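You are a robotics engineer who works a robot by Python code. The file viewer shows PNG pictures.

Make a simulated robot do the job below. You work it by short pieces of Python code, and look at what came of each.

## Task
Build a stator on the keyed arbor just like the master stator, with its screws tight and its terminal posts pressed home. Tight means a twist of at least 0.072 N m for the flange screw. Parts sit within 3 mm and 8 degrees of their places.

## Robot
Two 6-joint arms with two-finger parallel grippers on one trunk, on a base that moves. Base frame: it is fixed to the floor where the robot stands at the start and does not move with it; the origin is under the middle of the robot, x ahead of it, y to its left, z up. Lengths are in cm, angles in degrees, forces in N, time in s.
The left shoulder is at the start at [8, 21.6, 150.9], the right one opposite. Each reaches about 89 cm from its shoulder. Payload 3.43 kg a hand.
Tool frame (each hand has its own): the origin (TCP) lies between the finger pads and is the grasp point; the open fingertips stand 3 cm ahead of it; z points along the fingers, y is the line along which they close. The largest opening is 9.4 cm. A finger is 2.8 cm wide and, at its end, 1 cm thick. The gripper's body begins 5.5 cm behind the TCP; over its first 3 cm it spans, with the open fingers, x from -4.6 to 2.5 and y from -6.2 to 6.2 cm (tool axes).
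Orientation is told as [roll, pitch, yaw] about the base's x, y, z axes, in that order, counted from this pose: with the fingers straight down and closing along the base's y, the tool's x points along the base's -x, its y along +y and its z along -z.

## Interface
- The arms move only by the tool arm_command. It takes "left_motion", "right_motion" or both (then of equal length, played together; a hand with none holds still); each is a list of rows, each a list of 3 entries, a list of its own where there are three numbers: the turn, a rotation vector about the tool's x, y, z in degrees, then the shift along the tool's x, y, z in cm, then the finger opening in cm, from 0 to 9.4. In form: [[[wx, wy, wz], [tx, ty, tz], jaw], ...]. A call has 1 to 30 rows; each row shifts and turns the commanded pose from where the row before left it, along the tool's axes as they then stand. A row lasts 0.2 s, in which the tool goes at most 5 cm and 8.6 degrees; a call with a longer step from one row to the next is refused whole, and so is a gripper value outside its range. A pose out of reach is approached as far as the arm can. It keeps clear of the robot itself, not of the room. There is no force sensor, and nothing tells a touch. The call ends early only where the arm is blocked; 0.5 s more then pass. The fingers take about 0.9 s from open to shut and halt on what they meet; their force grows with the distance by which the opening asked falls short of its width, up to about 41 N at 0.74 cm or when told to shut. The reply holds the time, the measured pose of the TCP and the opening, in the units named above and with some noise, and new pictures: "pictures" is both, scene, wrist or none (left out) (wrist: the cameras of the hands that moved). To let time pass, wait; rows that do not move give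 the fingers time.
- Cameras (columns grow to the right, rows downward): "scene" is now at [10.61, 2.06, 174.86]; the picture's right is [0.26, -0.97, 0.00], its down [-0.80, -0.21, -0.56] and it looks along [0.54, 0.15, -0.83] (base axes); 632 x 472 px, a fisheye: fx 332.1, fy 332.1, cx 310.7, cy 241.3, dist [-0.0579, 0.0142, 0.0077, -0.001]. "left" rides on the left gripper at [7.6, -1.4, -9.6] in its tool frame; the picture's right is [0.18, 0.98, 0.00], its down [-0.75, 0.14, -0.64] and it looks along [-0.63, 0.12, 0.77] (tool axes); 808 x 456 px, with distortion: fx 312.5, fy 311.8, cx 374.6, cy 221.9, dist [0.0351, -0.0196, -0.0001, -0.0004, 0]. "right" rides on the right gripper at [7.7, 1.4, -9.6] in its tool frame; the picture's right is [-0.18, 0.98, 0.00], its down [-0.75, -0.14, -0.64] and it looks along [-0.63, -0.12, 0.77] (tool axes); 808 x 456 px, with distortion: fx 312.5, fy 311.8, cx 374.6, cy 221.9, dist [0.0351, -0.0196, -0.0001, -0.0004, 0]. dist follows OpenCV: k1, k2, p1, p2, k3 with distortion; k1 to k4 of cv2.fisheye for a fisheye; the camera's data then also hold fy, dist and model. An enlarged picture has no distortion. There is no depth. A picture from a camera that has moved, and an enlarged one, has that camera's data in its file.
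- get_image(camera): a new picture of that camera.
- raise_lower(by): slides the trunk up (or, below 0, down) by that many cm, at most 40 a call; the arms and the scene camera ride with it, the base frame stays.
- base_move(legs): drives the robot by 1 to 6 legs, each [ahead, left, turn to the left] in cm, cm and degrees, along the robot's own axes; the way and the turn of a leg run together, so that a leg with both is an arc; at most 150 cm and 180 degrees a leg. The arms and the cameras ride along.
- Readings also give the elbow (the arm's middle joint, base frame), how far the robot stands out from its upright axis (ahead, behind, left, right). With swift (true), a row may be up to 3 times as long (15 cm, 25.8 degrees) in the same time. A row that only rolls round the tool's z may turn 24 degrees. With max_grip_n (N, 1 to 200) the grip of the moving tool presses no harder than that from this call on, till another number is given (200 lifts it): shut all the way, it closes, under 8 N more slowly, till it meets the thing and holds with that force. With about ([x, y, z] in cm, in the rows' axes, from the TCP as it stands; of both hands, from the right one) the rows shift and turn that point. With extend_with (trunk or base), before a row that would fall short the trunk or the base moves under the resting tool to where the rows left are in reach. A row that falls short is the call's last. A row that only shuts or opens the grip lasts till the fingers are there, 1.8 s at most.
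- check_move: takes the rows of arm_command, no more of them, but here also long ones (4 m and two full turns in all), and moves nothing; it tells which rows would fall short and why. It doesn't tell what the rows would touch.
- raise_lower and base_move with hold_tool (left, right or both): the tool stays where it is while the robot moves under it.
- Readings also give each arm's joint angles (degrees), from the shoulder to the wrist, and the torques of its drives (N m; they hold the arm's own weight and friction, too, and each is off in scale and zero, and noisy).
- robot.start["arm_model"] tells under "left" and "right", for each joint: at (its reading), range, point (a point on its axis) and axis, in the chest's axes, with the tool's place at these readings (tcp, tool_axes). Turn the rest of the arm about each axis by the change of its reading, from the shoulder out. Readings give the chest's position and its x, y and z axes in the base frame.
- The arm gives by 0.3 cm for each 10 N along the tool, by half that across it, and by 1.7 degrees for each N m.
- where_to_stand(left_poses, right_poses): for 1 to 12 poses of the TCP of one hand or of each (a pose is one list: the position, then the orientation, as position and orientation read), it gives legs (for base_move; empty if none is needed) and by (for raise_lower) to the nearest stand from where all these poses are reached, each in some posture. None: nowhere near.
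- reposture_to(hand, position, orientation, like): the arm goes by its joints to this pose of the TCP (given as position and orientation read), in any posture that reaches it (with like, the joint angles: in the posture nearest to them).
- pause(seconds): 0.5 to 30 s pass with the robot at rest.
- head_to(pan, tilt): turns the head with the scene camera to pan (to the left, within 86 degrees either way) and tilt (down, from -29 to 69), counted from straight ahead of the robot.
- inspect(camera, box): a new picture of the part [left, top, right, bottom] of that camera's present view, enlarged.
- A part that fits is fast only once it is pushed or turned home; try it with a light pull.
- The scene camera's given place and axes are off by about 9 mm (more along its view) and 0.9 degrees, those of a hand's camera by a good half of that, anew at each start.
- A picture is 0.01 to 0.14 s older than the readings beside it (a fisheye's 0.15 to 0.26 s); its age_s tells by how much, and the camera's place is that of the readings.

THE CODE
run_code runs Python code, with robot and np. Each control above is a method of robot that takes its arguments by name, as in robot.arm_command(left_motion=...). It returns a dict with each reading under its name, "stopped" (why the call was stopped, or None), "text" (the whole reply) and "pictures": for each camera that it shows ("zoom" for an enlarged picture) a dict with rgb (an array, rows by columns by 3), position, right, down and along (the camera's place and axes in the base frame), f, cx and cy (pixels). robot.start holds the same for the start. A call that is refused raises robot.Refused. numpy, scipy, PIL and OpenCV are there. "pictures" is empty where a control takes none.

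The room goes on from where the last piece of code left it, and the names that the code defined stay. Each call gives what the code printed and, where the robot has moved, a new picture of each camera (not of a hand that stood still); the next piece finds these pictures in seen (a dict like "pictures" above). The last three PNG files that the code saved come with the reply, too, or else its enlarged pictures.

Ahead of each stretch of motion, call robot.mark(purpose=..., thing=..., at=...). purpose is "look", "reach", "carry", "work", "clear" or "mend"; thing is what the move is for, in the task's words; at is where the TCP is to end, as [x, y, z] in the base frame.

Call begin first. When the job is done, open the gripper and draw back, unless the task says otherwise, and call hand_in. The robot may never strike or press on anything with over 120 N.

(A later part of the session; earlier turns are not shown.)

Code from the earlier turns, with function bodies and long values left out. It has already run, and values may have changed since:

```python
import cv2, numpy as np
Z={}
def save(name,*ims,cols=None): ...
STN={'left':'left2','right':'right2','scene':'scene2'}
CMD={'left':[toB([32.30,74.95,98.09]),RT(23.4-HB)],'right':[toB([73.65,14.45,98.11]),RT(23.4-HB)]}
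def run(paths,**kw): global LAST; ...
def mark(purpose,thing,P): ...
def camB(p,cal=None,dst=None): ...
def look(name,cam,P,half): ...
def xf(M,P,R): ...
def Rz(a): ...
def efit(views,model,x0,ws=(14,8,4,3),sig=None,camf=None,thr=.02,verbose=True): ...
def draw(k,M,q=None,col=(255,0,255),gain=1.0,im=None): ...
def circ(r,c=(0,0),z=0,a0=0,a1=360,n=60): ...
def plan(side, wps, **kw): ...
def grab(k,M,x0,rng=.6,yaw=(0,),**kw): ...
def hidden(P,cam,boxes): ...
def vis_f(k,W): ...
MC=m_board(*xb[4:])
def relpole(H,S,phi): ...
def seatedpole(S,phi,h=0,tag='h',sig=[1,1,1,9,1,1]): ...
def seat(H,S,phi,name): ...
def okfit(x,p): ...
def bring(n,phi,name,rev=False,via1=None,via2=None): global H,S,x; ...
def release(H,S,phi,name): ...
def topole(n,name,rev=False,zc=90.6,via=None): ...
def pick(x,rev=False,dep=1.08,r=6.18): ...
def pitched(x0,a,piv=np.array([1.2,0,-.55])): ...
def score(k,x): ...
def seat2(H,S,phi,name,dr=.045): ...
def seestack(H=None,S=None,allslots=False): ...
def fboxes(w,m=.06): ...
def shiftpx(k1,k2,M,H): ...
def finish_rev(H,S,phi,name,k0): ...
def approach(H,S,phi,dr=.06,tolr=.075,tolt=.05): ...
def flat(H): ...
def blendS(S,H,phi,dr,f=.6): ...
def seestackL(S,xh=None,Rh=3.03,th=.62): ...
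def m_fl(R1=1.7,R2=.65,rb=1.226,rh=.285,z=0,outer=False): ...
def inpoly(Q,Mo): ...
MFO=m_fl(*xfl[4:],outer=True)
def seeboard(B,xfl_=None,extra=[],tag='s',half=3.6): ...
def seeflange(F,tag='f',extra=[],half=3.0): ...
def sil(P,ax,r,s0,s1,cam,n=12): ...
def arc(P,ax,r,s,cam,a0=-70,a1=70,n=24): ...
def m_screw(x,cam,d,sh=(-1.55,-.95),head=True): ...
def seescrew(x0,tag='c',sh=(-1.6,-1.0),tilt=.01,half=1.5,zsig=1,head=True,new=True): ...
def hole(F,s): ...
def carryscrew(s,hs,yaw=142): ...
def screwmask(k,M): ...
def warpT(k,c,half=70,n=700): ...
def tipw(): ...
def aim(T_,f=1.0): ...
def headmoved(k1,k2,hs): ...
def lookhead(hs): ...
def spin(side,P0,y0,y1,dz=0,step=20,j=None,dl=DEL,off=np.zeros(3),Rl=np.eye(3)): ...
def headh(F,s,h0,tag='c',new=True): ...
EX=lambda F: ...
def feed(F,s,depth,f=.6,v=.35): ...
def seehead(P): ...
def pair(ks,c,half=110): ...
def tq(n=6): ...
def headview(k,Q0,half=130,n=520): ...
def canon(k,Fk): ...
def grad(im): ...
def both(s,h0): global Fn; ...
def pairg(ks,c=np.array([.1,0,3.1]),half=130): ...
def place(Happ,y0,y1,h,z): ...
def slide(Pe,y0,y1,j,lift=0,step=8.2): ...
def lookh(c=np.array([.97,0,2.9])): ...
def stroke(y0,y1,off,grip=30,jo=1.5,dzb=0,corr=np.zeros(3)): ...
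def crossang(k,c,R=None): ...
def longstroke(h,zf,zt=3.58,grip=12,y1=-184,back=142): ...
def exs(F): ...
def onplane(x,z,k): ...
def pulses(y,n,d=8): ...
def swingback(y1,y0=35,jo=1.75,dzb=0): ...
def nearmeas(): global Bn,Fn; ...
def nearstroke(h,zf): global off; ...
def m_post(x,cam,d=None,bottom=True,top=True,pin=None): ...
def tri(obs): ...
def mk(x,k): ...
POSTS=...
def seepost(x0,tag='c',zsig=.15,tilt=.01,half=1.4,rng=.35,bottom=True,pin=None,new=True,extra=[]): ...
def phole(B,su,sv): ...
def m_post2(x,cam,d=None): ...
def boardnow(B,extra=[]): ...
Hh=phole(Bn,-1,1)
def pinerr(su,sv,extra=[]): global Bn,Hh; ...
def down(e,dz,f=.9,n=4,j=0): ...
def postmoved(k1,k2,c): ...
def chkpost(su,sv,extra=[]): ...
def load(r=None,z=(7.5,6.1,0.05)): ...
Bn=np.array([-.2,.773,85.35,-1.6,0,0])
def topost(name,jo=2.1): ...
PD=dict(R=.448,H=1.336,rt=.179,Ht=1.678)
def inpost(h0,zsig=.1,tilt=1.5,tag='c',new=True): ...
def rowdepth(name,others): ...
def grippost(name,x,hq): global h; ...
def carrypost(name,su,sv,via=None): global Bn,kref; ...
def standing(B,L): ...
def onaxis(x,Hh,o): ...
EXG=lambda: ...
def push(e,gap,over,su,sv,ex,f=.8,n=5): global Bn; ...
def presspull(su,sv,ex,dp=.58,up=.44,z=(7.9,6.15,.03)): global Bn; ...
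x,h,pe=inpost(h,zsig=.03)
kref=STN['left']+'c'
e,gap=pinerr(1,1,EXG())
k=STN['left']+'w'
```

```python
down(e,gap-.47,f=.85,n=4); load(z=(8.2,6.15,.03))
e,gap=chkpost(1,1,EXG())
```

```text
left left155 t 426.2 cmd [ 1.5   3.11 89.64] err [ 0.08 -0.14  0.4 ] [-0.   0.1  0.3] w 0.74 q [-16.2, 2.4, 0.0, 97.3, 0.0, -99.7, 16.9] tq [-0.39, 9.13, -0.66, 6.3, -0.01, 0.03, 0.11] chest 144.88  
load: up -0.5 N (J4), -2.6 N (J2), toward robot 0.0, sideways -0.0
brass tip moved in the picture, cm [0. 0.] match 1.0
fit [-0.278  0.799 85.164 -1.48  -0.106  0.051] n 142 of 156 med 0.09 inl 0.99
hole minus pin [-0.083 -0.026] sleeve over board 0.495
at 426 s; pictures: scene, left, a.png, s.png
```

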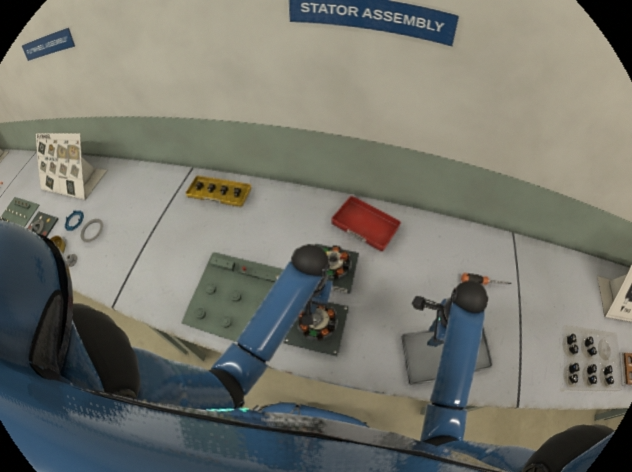

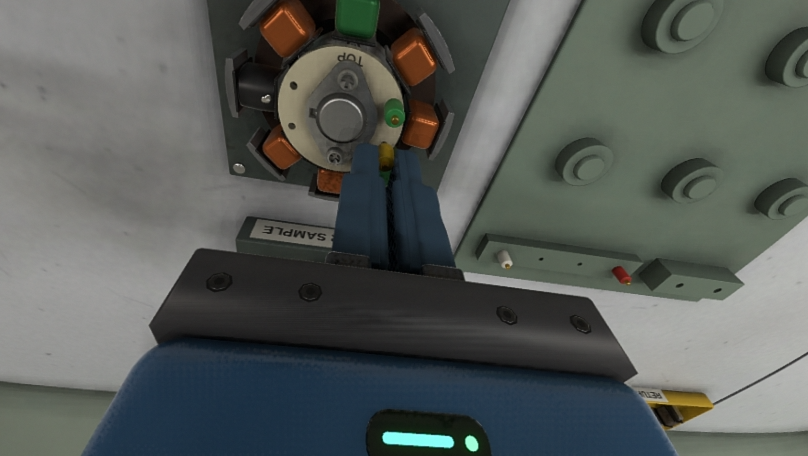

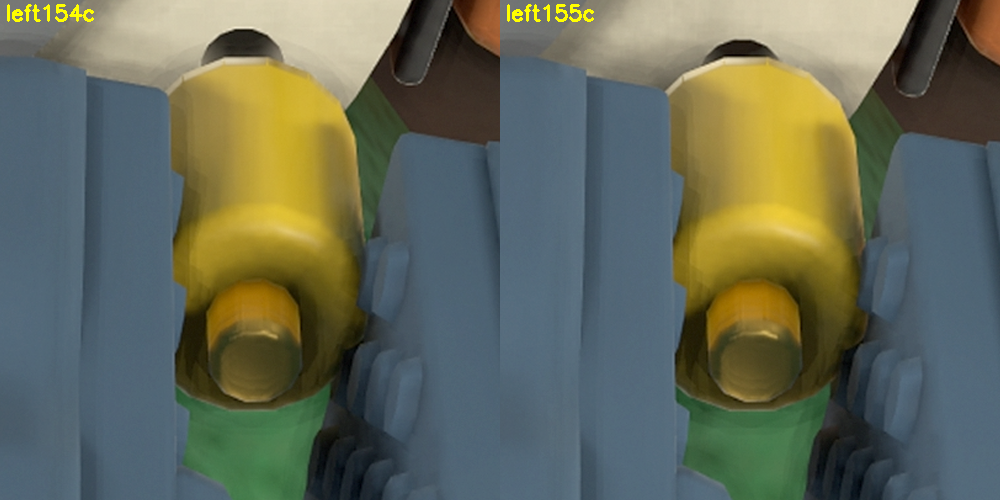

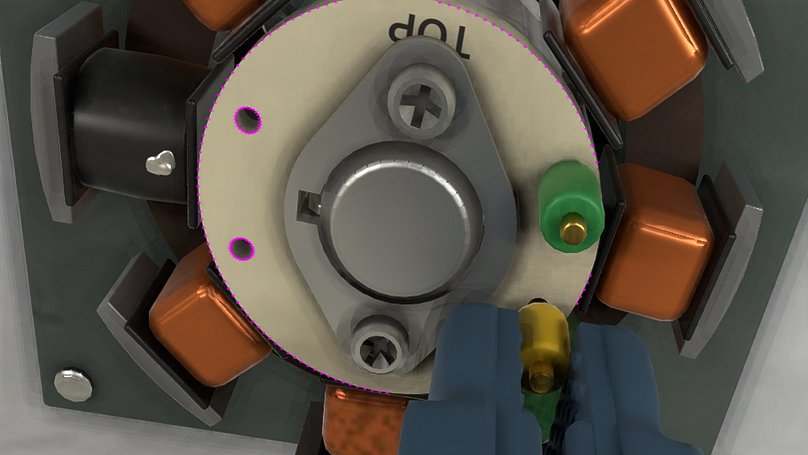

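```python
P,R=CMD['left']; P=P.copy(); T_=P+np.r_[e*.8,-gap]
mark('mend','yellow terminal post',T_)
run({'left':[(np.r_[T_[:2],P[2]-.04],R,0)]+[(np.r_[T_[:2],P[2]-.04-(gap-.04)*t],R,0) for t in(.12,.28,.46,.64,.82,1,1)]}); load(z=(8.2,6.15,.03))
e,gap=chkpost(1,1,EXG())
```

```text
left left156 t 427.9 cmd [ 1.43  3.09 89.15] err [ 0.09 -0.16  0.38] [-0.1 -0.1  0.4] w 0.74 q [-16.0, 2.1, 0.0, 96.8, 0.1, -98.9, 16.8] tq [0.96, 7.44, -0.14, 5.82, -0.63, -0.25, 0.05] chest 144.88  
load: up 0.2 N (J4), 0.1 N (J2), toward robot -1.2, sideways -2.7
brass tip moved in the picture, cm [0. 0.] match 0.99
fit [-0.254  0.751 85.104 -1.481 -0.093  0.054] n 149 of 153 med 0.11 inl 1.0
hole minus pin [ 0.008 -0.053] sleeve over board 0.06
at 428 s; pictures: scene, left, a.png, s.png
```

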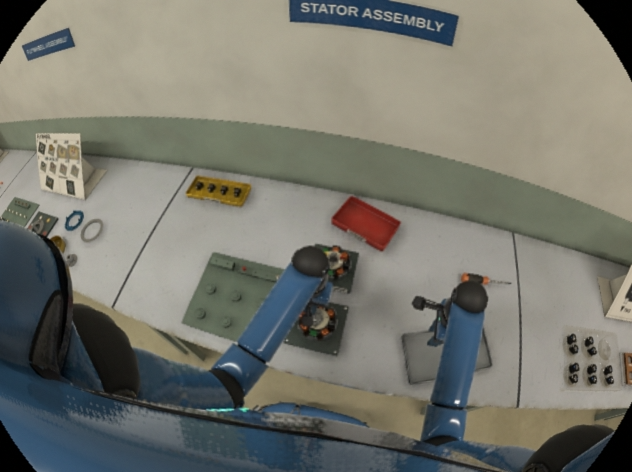

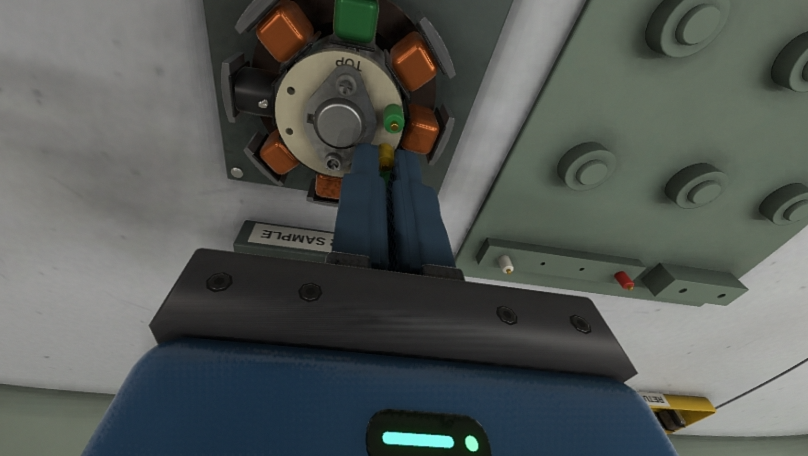

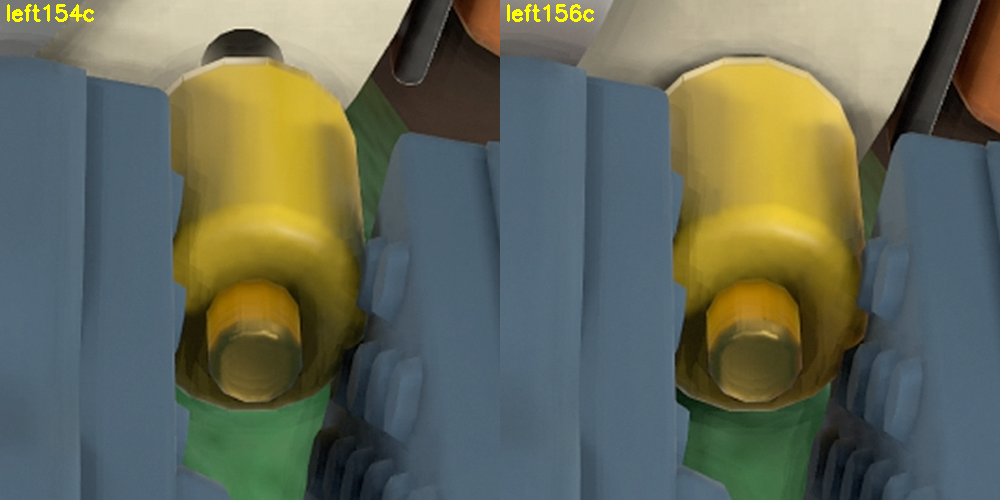

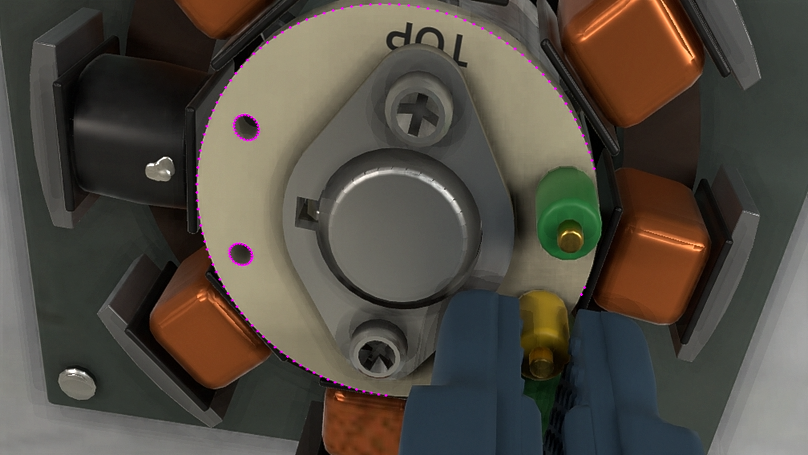

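```python
ZL=(8.2,6.15,.03)
down(np.array([-.03,-.09]),.6,f=1,n=6); load(z=ZL); Bn[2]=(CMD['left'][0]+CMD['left'][1]@h)[2]; Bn[1]-=.05; e,gap=chkpost(1,1,EXG())
down(np.array([.03,0]),-.6-.17,f=1,n=4); load(z=ZL); Bn[2]=(CMD['left'][0]+CMD['left'][1]@h)[2]-.08; e,gap=chkpost(1,1,EXG())
```

```text
left left157 t 429.4 cmd [ 1.4   3.   88.55] err [ 0.16 -0.02  0.9 ] [0.3 0.1 0.4] w 0.74 q [-16.4, 2.4, 0.0, 96.3, -0.3, -98.7, 17.1] tq [-1.33, 3.31, -0.06, 1.78, 0.97, 0.33, 0.15] chest 144.82  
load: up 15.1 N (J4), 15.7 N (J2), toward robot 1.3, sideways 4.2
brass tip moved in the picture, cm [0. 0.] match 1.0
fit [-0.282  0.713 84.6   -1.365 -0.128  0.082] n 149 of 153 med 0.1 inl 0.98
hole minus pin [0.005 0.001] sleeve over board -0.036
left left158 t 430.5 cmd [ 1.43  3.   89.32] err [ 0.14 -0.02  0.13] [0.2 0.2 0.4] w 0.74 q [-16.4, 2.2, 0.0, 96.6, -0.1, -99.0, 17.1] tq [-0.51, 10.08, 0.29, 8.24, 0.54, 0.15, 0.05] chest 144.83  
load: up -6.4 N (J4), -4.4 N (J2), toward robot 0.5, sideways 2.3
brass tip moved in the picture, cm [0. 0.] match 1.0
fit [-0.255  0.715 85.364 -1.445 -0.138  0.067] n 150 of 154 med 0.1 inl 0.99
hole minus pin [0.005 0.001] sleeve over board -0.03
at 431 s; pictures: scene, a.png, s.png
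```

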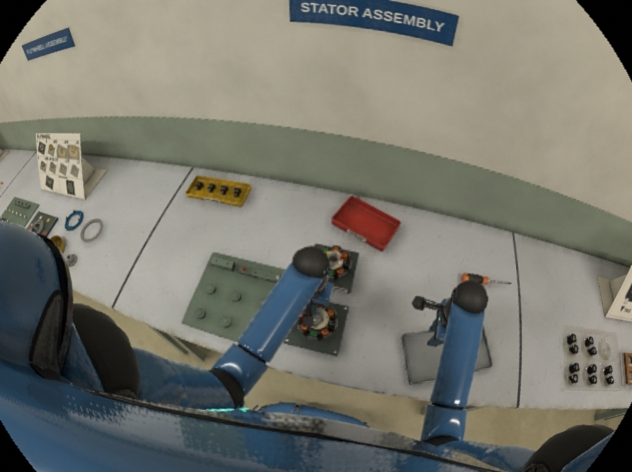

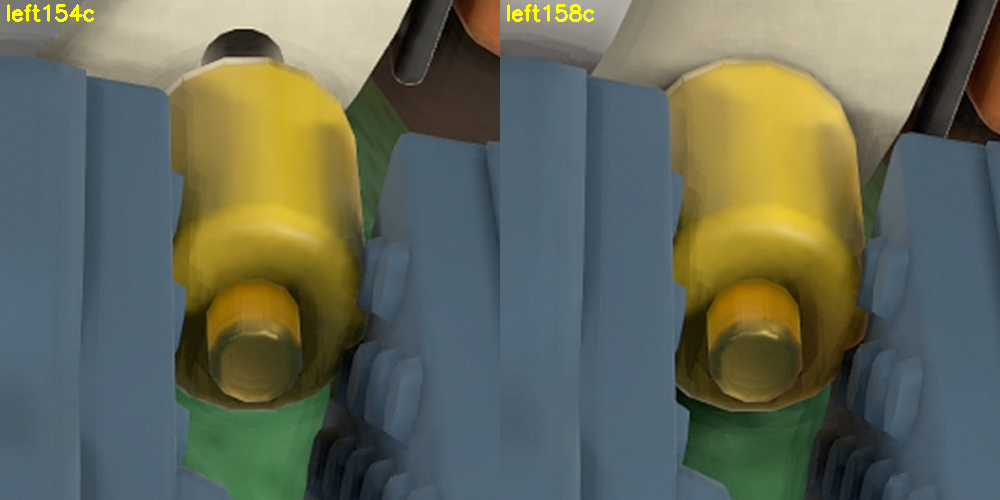

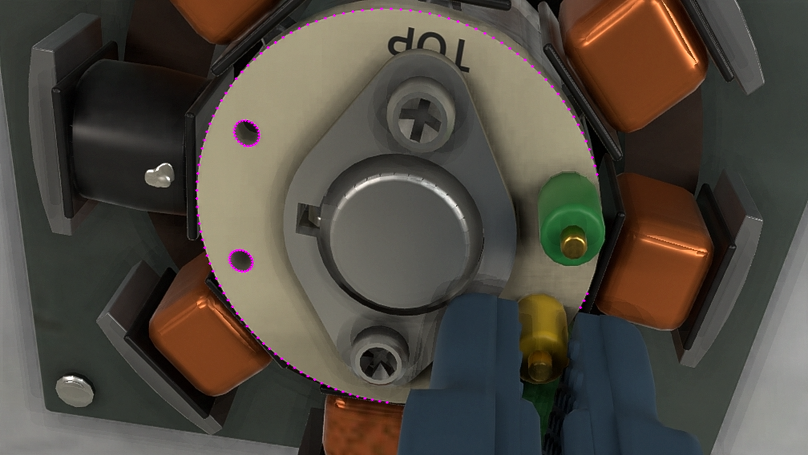

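```python
P,R=CMD['left']; P=P.copy()+[0,.04,-.14]
mark('clear','yellow terminal post',P+[0,0,2])
run({'left':[(P,R,0),(P,R,1.6)]})
POSTS['white']=np.array([10.66,15.56,81.17]); POSTS['red']=np.array([10.63,26.37,81.17]); GP=np.array([.66,0,4.0])
x,hq=topost('white')
```

```text
left left159 t 431.4 cmd [ 1.43  3.04 89.18] err [ 0.16 -0.18  0.25] [-0.   0.1  0.5] w 1.65 q [-16.3, 2.2, 0.0, 96.5, 0.0, -98.8, 17.0] tq [0.0, 8.17, 0.11, 6.24, 0.01, -0.03, 0.04] chest 144.85  
left left160 t 433.6 cmd [11.32 15.56 86.07] err [ 0.03 -0.13  0.34] [-0.   0.1  0.5] w 2.14 q [2.8, 16.4, 0.0, 72.5, 0.0, -89.0, -2.1] tq [-0.63, 12.17, -0.2, 7.08, -0.1, -0.08, 0.16] chest 144.77  
fit [10.558 15.59  81.073 -0.    -0.   ] n 100 of 102 med 0.33 inl 0.89
post [10.558 15.59  81.073] in tool [0.762 0.03  4.997]
at 434 s; pictures: scene, left, c.png
```

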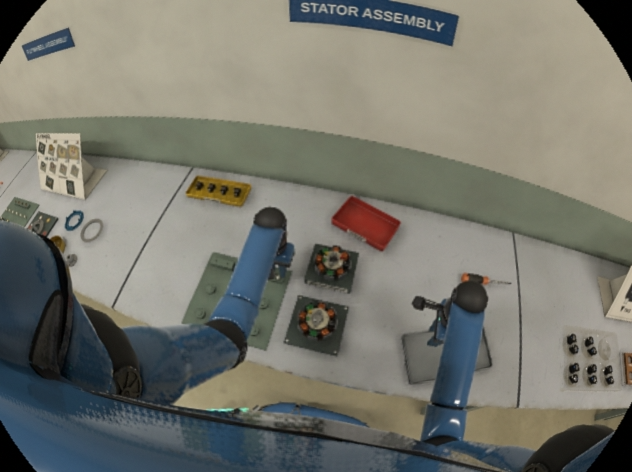

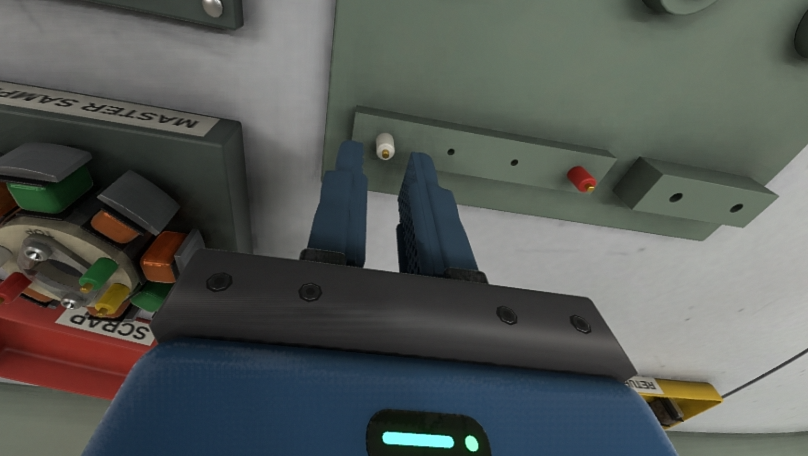

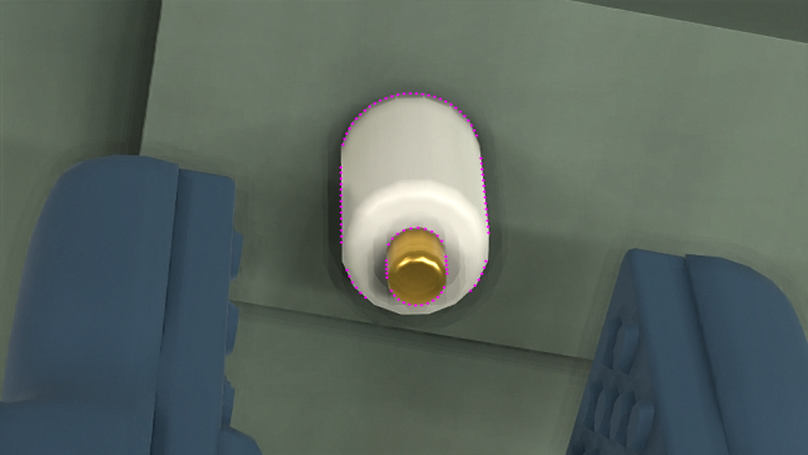

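```python
def grippost(name,hq):
    global h
    P,R=CMD['left']; P=P.copy(); T_=P+R@np.array([(hq[0]-.68)*.8,(hq[1]-.01)*.85,hq[2]-4.0])
    mark('reach',name+' terminal post',T_)
    run({'left':[(np.r_[P[:2]*.4+T_[:2]*.6,P[2]-.25],R,1.9),(T_+[0,0,.3],R,1.9),(T_+[0,0,.08],R,1.9),(T_,R,1.9),(T_,R,1.9),(T_,R,0)]},max_grip_n=200)
    h=np.array([.68,.0,4.0])
def rowdepth2(steps):
    P_,R_=CMD['left']; Pn=P_+R_@h; KK=[]
    for s in steps:
        k=STN['left']+'h%d'%s; look(k,'left',Pn+[0,3.6*s,0],1.2); KK.append(k)
    f=lambda x,k:xf(circ(x[4],n=30),np.array([x[0]+x[3]*steps[KK.index(k)],x[1]+3.6*steps[KK.index(k)],x[2]]),np.eye(3))
    G=[grab(k,circ(.18,n=30),np.r_[Pn+[0,3.6*s,0],0],rng=.4) for k,s in zip(KK,steps)]
    x0=np.r_[np.mean([g[0] for g in G]),np.mean([g[1]-3.6*s for g,s in zip(G,steps)]),Pn[2],-.013,.18]
    x=efit(KK,f,x0,ws=(10,6,4,2.5),sig=[1,1,1,.02,1]); hh=R_.T@(x[:3]-P_); print('row in tool',hh); save('b',np.hstack([draw(k,f(x,k))[:,250:560] for k in KK])); return hh
grippost('white',hq)
hr=rowdepth2([1,2])
x_,h_,pe_=inpost(np.r_[h[:2],hr[2]],zsig=.5)
x,h,pe=inpost(np.r_[h[:2],hr[2]],zsig=.02,new=False)
```

```text
left left161 t 435.1 cmd [11.25 15.58 85.07] err [ 0.09 -0.16  0.24] [-0.   0.2  0.5] w 0.73 q [2.8, 16.5, 0.0, 70.7, -0.1, -87.3, -2.1] tq [0.18, 12.98, -0.11, 6.55, 0.02, -0.05, 0.09] chest 144.77  
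fit [10.609 15.568 81.12  -0.019  0.198] n 60 of 60 med 0.11 inl 1.0
row in tool [ 0.646 -0.009  3.953]
inliers 65 of 78 tilt [ 0.431 -0.021] post in tool [0.6   0.018 4.026] pin end [0.6   0.02  4.326]
inliers 65 of 78 tilt [ 0.384 -0.326] post in tool [0.632 0.007 3.954] pin end [0.63  0.009 4.254]
at 435 s; pictures: scene, left, b.png, c.png
```

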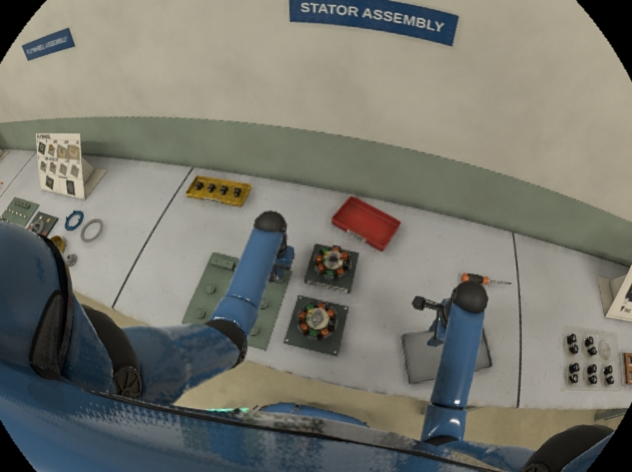

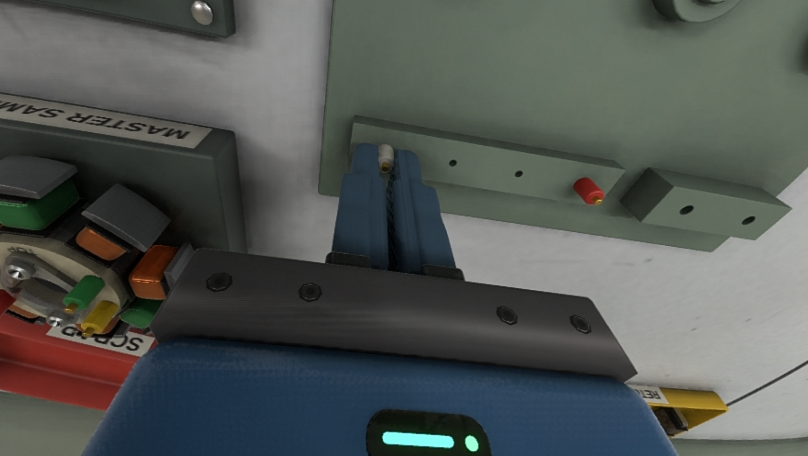

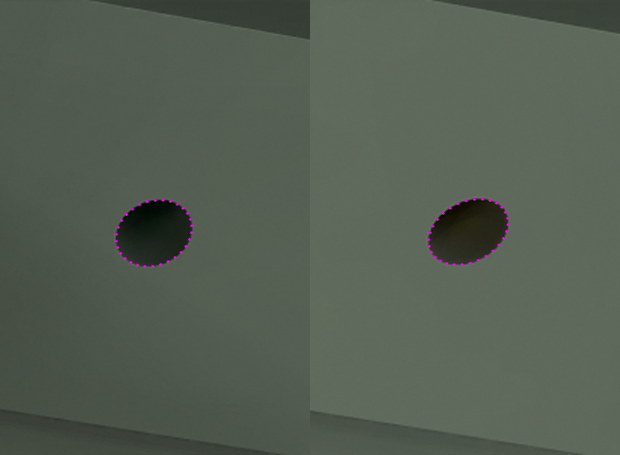

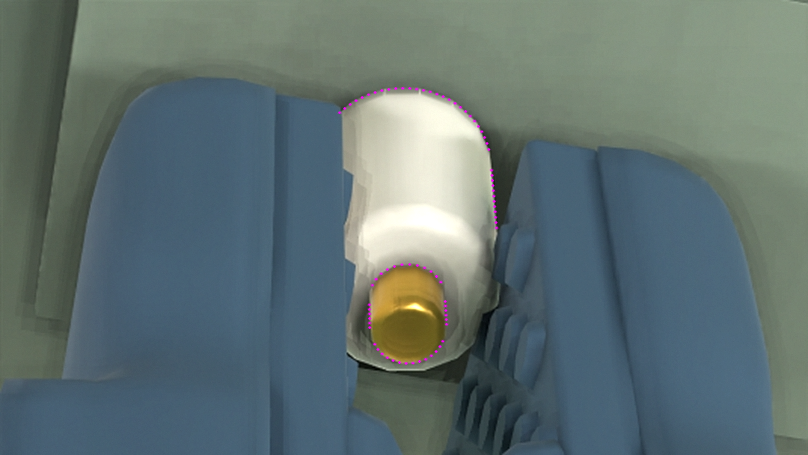

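```python
h=(h*.75+h_*.25); pe=(pe*.75+pe_*.25)
B0=np.array([-.23,.78,85.17,-1.45,0,0])
def carrypost(name,su,sv,g=.75):
    global Bn,kref
    P,R=CMD['left']; P=P.copy(); Hh=phole(B0,su,sv); T_=Hh+[0,0,g]-R@np.r_[pe[:2],h[2]]; zt=B0[2]+2.9+h[2]
    mark('carry',name+' terminal post',T_-[0,0,g])
    wp=[(P+[0,0,3.2],0,0),(np.r_[P[:2]*.65+T_[:2]*.35,zt],0,0),(np.r_[T_[:2]+[.3,.5],zt],0,0),(T_+[0,0,.8],0,0),(T_,0,0)]
    pa=plan('left',wp,v=3,blend=1.0,acc=5)
    run({'left':pa+[pa[-1]]}); Bn=B0.copy()
carrypost('white',-1,-1)
x,h,pe=inpost(h,zsig=.01); kref=STN['left']+'c'
EXW=lambda:standing(Bn,[(-1,1),(1,1)])
e,gap=pinerr(-1,-1,EXW())
```

```text
left left162 t 438.3 cmd [-0.62 -1.53 89.89] err [ 0.11 -0.16  0.26] [-0.   0.2  0.5] w 0.73 q [-24.1, 1.8, 0.0, 98.2, 0.0, -100.2, 24.8] tq [-0.57, 8.42, -0.38, 6.69, 0.04, 0.02, 0.0] chest 144.77  
inliers 68 of 76 tilt [ 0.311 -0.133] post in tool [0.626 0.008 3.972] pin end [0.625 0.009 4.272]
fit [-0.224  0.814 85.228 -1.342  0.001  0.001] n 62 of 63 med 0.11 inl 0.98
hole minus pin [0.013 0.035] sleeve over board 0.692
at 438 s; pictures: scene, left, c.png, s.png
```

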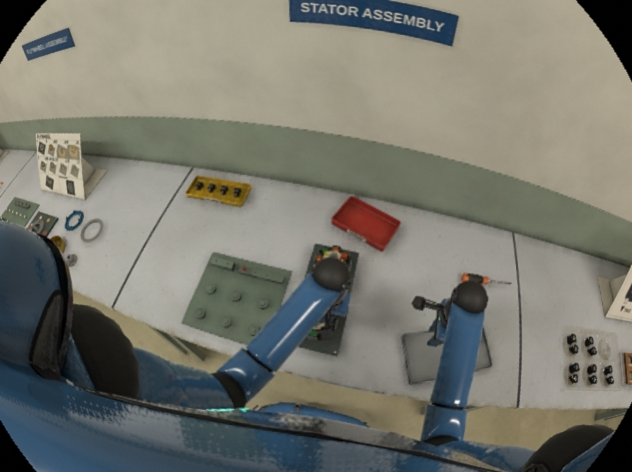

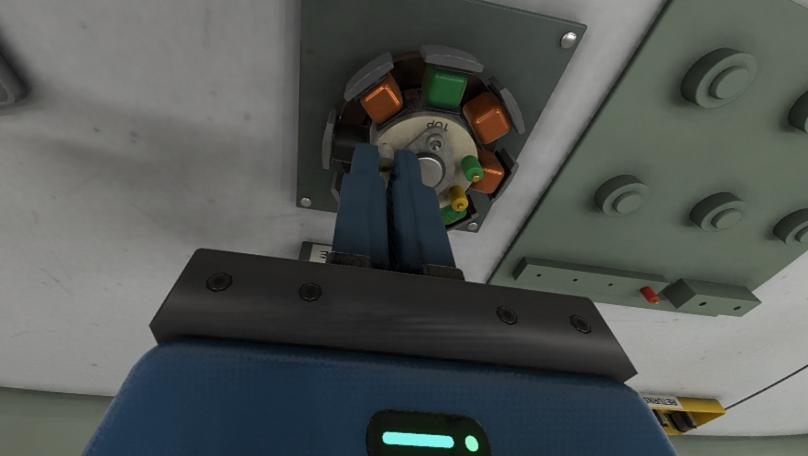

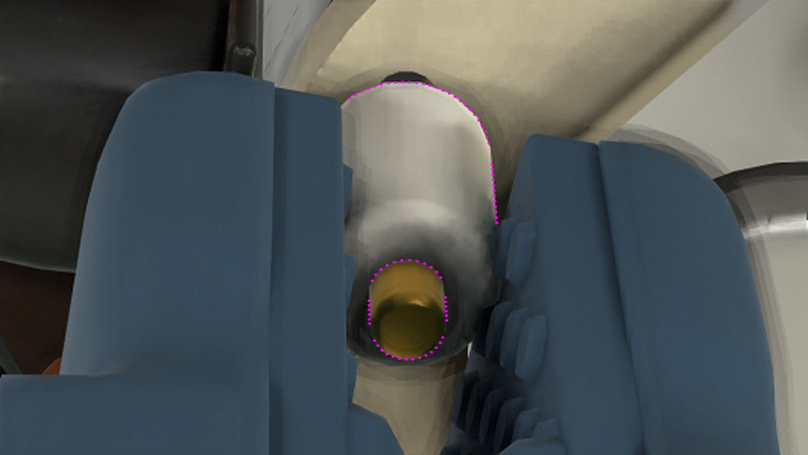

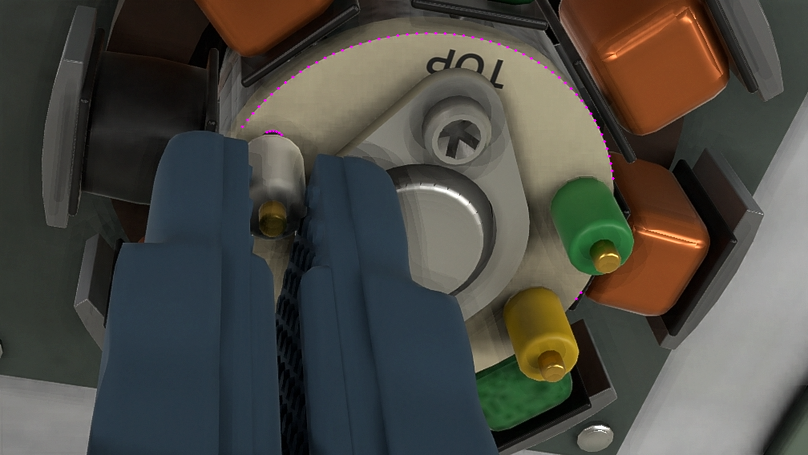

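```python
STAND=[(-1,1),(1,1)]
def boardnow(B,extra=[]):
    P_,R_=CMD['left']; Q=P_+R_@h; F_=np.r_[B[:2],B[2]+.31,B[3]]
    ex=exs(F_)+[(Q-[.47,.47,0],Q+[.47,.47,1.7])]+standing(B,STAND)
    x0=seeboard(B,F_,ex,half=3.4); k=STN['left']+'s'; o=camB(Z[k])['position']; x0[3]=B[3]; x0=x0[:4]
    W=xf(MC,x0[:3],Rz(x0[3])); F_=np.r_[x0[:2],x0[2]+.31,x0[3]]
    m=vis_f(k,W)&(np.linalg.norm(MC[:,:2],axis=1)>1.58)&~hidden(W[:,:3],o,exs(F_)+[(Q-[.47,.47,0],Q+[.47,.47,1.7])]+standing(x0,STAND)+[(np.r_[x0[:2]-1.05,x0[2]-1],np.r_[x0[:2]+1.05,x0[2]+.6])])
    for z in(F_[2],F_[2]-.3):
        Qq=W[:,:3]+(o-W[:,:3])*((z-W[:,2])/(o[2]-W[:,2]))[:,None]; m&=~inpoly(Qq,xf(MFO,F_[:3],Rz(F_[3])))
    mp=lambda x:np.concatenate([m_post(np.r_[phole(x,a,b)-[0,0,.01],0,0],o,PD) for a,b in STAND])
    m2=vis_f(k,mp(x0)); f=lambda x,k:np.concatenate([xf(MC[m],x[:3],Rz(x[3])),mp(x)[m2]])
    x=efit([k],f,x0,ws=(5,3,2.5),sig=[1,1,1,.5]); save('s',draw(k,f(x,k),gain=1.2)); return np.r_[x,0,0]
Bn[3]=-1.45; e,gap=pinerr(-1,-1)
def slowin(e,gap,to=0.0,f=.8):
    P,R=CMD['left']; P=P.copy(); T_=P+np.r_[e*f,-(gap-to)]; d=gap-to; n=max(3,int(round(d/.09)))
    s=(np.arange(n)+1)/n
    run({'left':[(np.r_[T_[:2],P[2]-.04],R,0)]+[(np.r_[T_[:2],P[2]-.04-(d-.04)*t],R,0) for t in s]+[(T_,R,0)]}); load(z=ZL)
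ZL=(8.2,6.4,.03)
mark('work','white terminal post',CMD['left'][0]-[0,0,gap])
slowin(e,gap,to=.03)
e,gap=chkpost(-1,-1)
```

```text
fit [-0.224  0.813 85.234 -1.383  0.    -0.003] n 62 of 62 med 0.09 inl 0.97
fit [-0.222  0.819 85.223 -1.361] n 252 of 265 med 0.27 inl 0.94
hole minus pin [0.014 0.04 ] sleeve over board 0.696
left left163 t 440.2 cmd [-0.61 -1.49 89.23] err [ 0.08 -0.18  0.37] [-0.   0.2  0.5] w 0.73 q [-24.0, 1.8, 0.0, 97.3, 0.0, -99.2, 24.7] tq [0.01, 7.93, -0.38, 6.05, 0.02, -0.03, 0.1] chest 144.77  
load: up 0.9 N (J4), 0.3 N (J2), toward robot -0.3, sideways 0.1
brass tip moved in the picture, cm [-0.002  0.   ] match 0.99
fit [-0.253  0.782 85.129 -1.361 -0.002 -0.007] n 53 of 54 med 0.11 inl 1.0
fit [-0.249  0.789 85.114 -1.362] n 251 of 257 med 0.32 inl 0.93
hole minus pin [-0.024 -0.022] sleeve over board 0.14
at 440 s; pictures: scene, left, a.png, s.png
```

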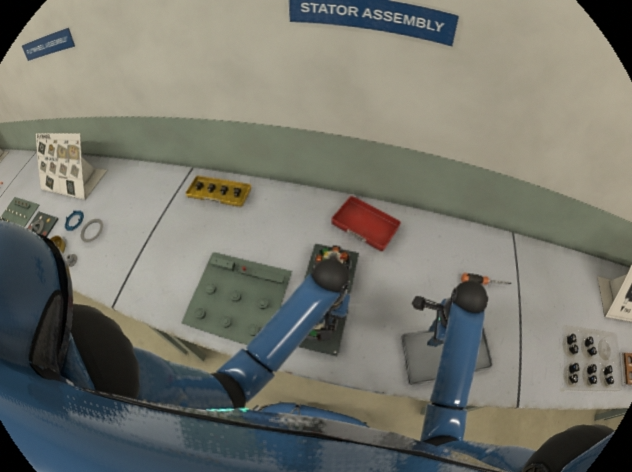

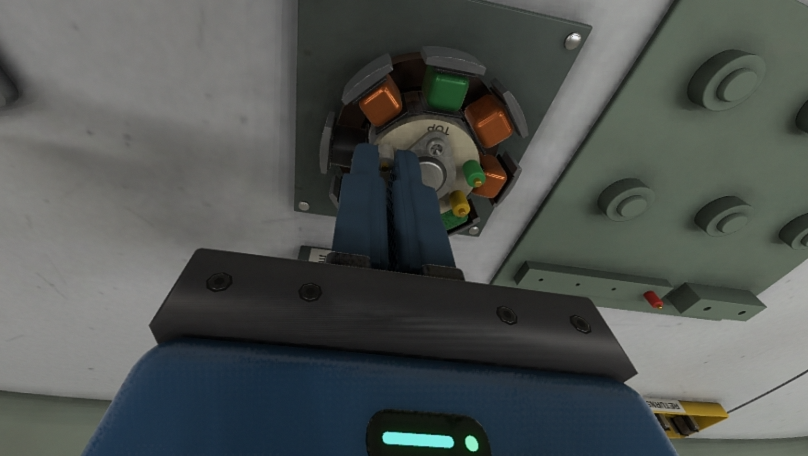

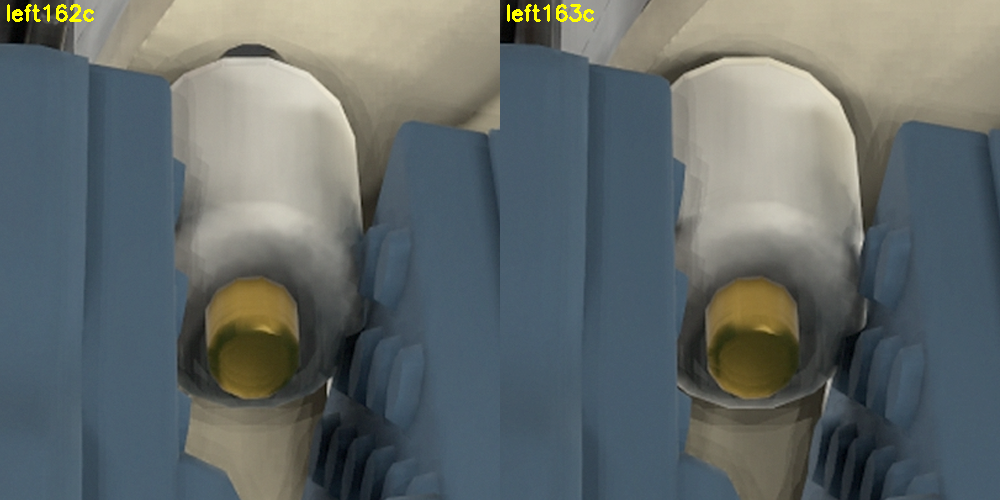

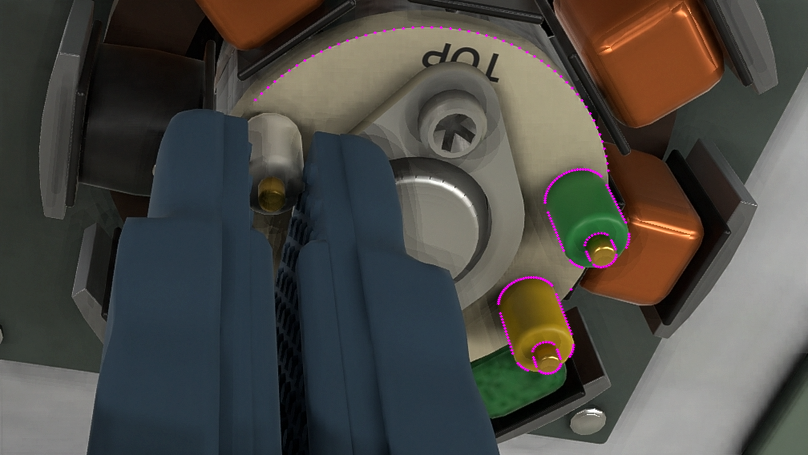

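```python
def presspull(su,sv,e,gap,over=.55,up=.16):
    global Bn
    P,R=CMD['left']; P=P.copy(); d=gap+over; ee=e*.7+[-.03,0]
    zs=[.06,.13,.21,.3]; zs=zs+list(np.linspace(.42,d,3))+[d]
    run({'left':[(P+np.r_[ee*min(1,(i+1)/3),-z],R,0) for i,z in enumerate(zs)]}); load(z=ZL)
    Bn[2]=(CMD['left'][0]+R@h)[2]; e1,g1=chkpost(su,sv)
    down(np.array([.03,0]),-over-up,f=1,n=4); load(z=ZL); Bn[2]=(CMD['left'][0]+R@h)[2]-.08; return chkpost(su,sv)
e,gap=presspull(-1,-1,e,gap)
```

```text
left left164 t 441.9 cmd [-0.66 -1.51 88.54] err [ 0.16 -0.21  0.96] [0.1 0.1 0.5] w 0.73 q [-24.0, 2.0, 0.0, 96.7, 0.0, -98.9, 24.7] tq [-0.45, 4.93, -0.28, 1.24, 0.4, 0.62, 0.08] chest 144.83  
load: up 18.5 N (J4), 13.2 N (J2), toward robot 2.6, sideways 1.7
brass tip moved in the picture, cm [0.002 0.002] match 0.98
fit [-0.264  0.793 84.561 -1.362 -0.    -0.   ] n 52 of 52 med 0.12 inl 0.98
fit [-0.261  0.8   84.547 -1.325] n 247 of 257 med 0.27 inl 0.93
hole minus pin [0.012 0.004] sleeve over board 0.017
left left165 t 443.0 cmd [-0.63 -1.51 89.25] err [ 0.13 -0.21  0.26] [-0.   0.2  0.5] w 0.73 q [-24.0, 1.7, 0.0, 97.2, 0.0, -99.0, 24.7] tq [-0.03, 9.48, -0.64, 6.92, -0.02, 0.0, 0.03] chest 144.8  
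load: up -1.8 N (J4), -3.8 N (J2), toward robot -0.1, sideways -0.1
brass tip moved in the picture, cm [0.002 0.002] match 0.98
fit [-0.238  0.79  85.279 -1.325 -0.002 -0.003] n 53 of 54 med 0.13 inl 1.0
fit [-0.231  0.8   85.255 -1.296] n 245 of 257 med 0.29 inl 0.94
hole minus pin [0.013 0.003] sleeve over board 0.019
at 443 s; pictures: scene, a.png, s.png
```

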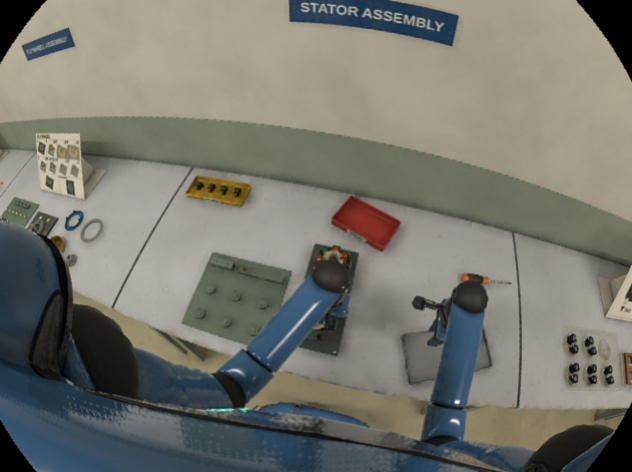

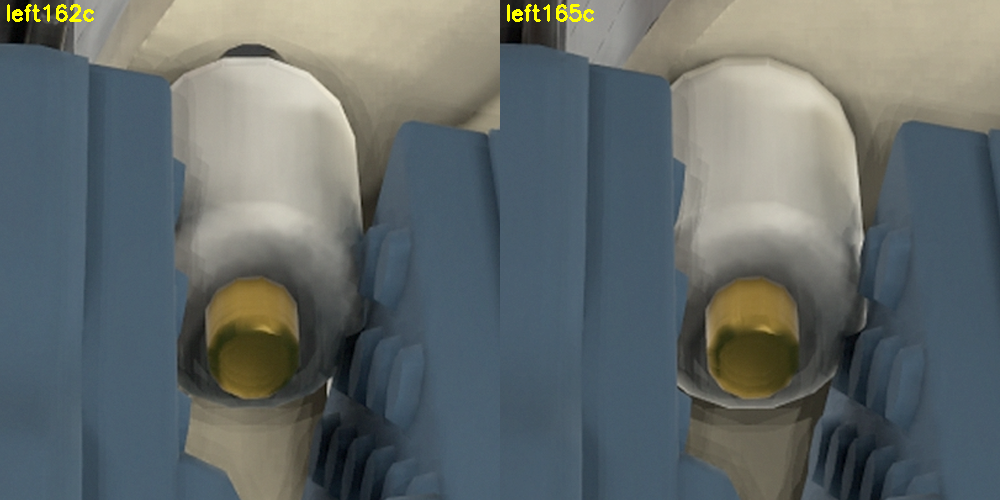

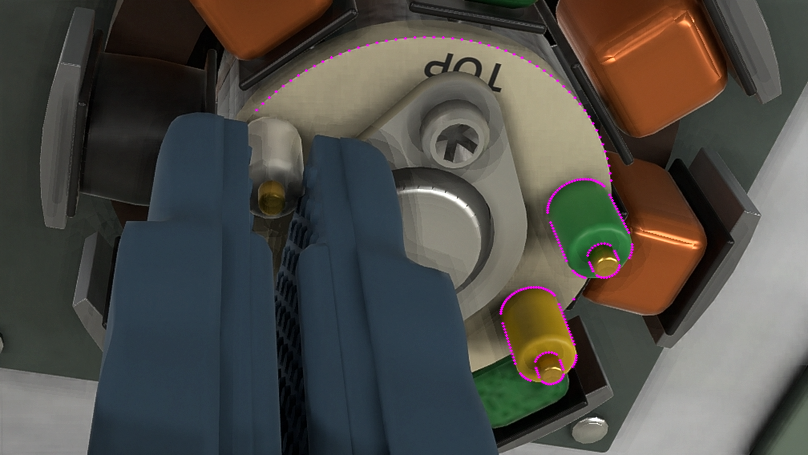

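```python
down(np.array([0,0]),-.13,f=1,n=2); load(z=ZL); Bn[2]+=.1; e,gap=chkpost(-1,-1)
```

```text
left left166 t 443.8 cmd [-0.63 -1.51 89.38] err [-0.   -0.2   0.44] [-0.   0.1  0.5] w 0.73 q [-24.1, 1.7, 0.0, 97.7, 0.0, -99.5, 24.8] tq [-0.21, 7.68, 0.42, 5.86, 0.1, -0.16, 0.01] chest 144.81  
load: up 1.1 N (J4), 0.1 N (J2), toward robot -0.8, sideways 0.4
brass tip moved in the picture, cm [0.002 0.002] match 0.99
fit [-0.17   0.818 85.068 -1.296 -0.002  0.001] n 52 of 54 med 0.09 inl 1.0
fit [-0.164  0.827 85.047 -1.327] n 241 of 257 med 0.26 inl 0.95
hole minus pin [0.079 0.031] sleeve over board 0.357
at 444 s; pictures: scene, left, a.png, s.png
```

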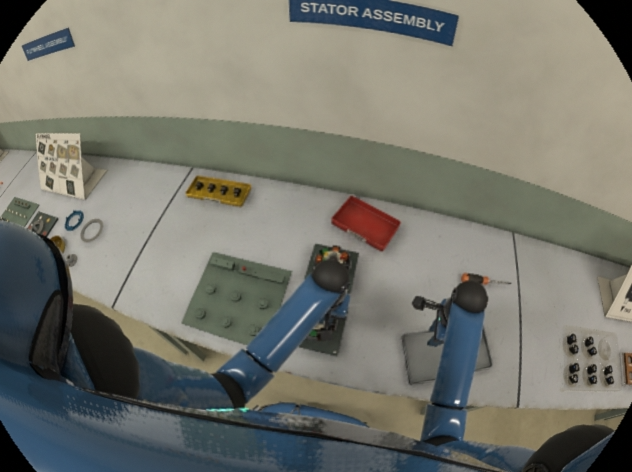

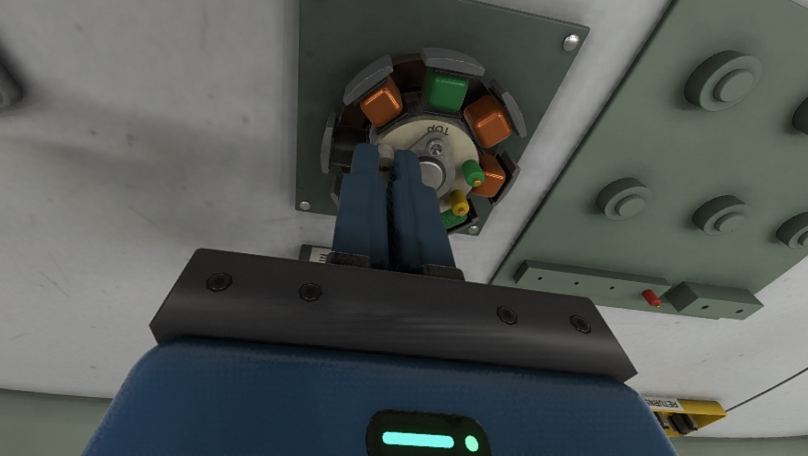

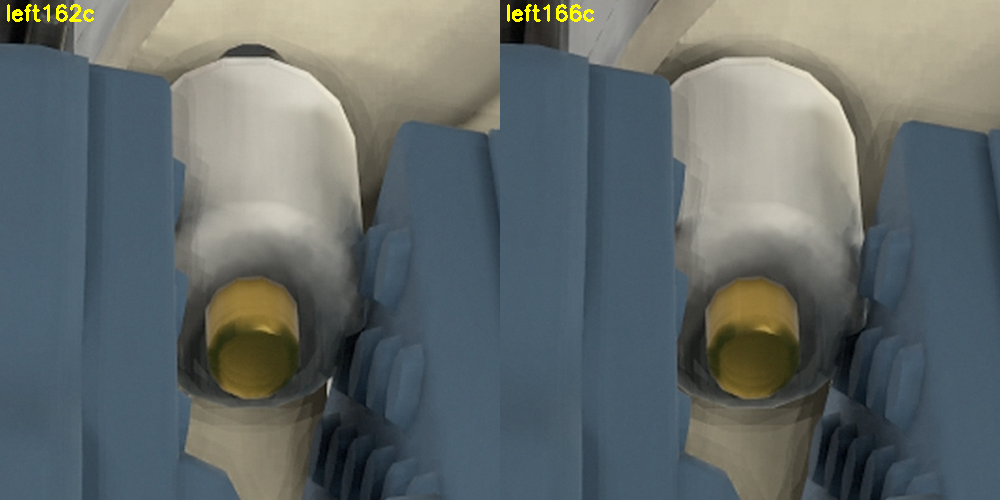

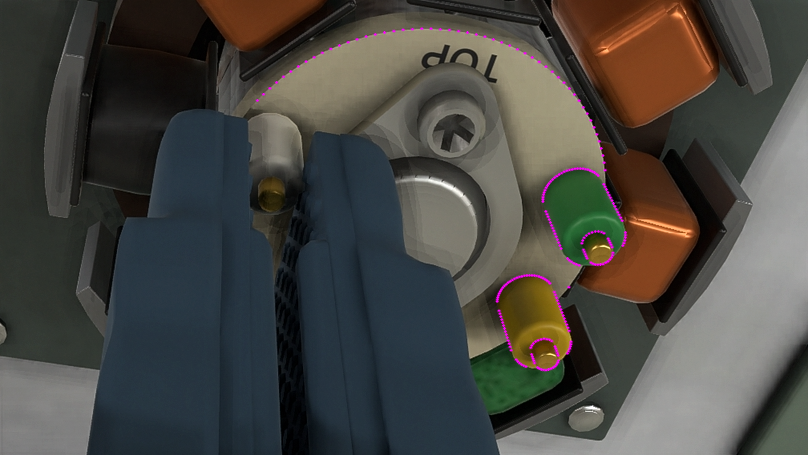

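```python
mark('mend','white terminal post',CMD['left'][0]-[0,0,gap])
down(e,-.3,f=.7,n=2); e,gap=chkpost(-1,-1)
slowin(e,gap,to=.06)
e,gap=chkpost(-1,-1)
```

```text
left left167 t 444.5 cmd [-0.58 -1.49 89.68] err [ 0.06 -0.18  0.47] [-0.   0.1  0.5] w 0.73 q [-24.1, 1.8, 0.0, 98.0, 0.0, -99.9, 24.8] tq [-0.06, 8.49, 0.13, 6.58, 0.01, -0.18, 0.0] chest 144.81  
brass tip moved in the picture, cm [0. 0.] match 1.0
fit [-0.158  0.854 85.16  -1.327  0.    -0.001] n 57 of 58 med 0.09 inl 0.98
fit [-0.154  0.862 85.143 -1.3  ] n 250 of 260 med 0.3 inl 0.93
hole minus pin [0.035 0.044] sleeve over board 0.561
left left168 t 446.2 cmd [-0.55 -1.45 89.18] err [ 0.06 -0.23  0.29] [-0.   0.2  0.5] w 0.73 q [-24.0, 1.8, 0.0, 97.0, 0.1, -99.1, 24.7] tq [0.3, 9.06, -0.14, 6.37, -0.23, 0.24, 0.04] chest 144.8  
load: up 0.8 N (J4), -0.9 N (J2), toward robot 0.9, sideways -1.0
brass tip moved in the picture, cm [0.002 0.002] match 0.98
fit [-0.158  0.847 85.206 -1.3    0.002 -0.013] n 53 of 54 med 0.1 inl 1.0
fit [-0.154  0.856 85.188 -1.261] n 246 of 258 med 0.31 inl 0.94
hole minus pin [0.009 0.002] sleeve over board 0.015
at 446 s; pictures: scene, left, a.png, s.png
```

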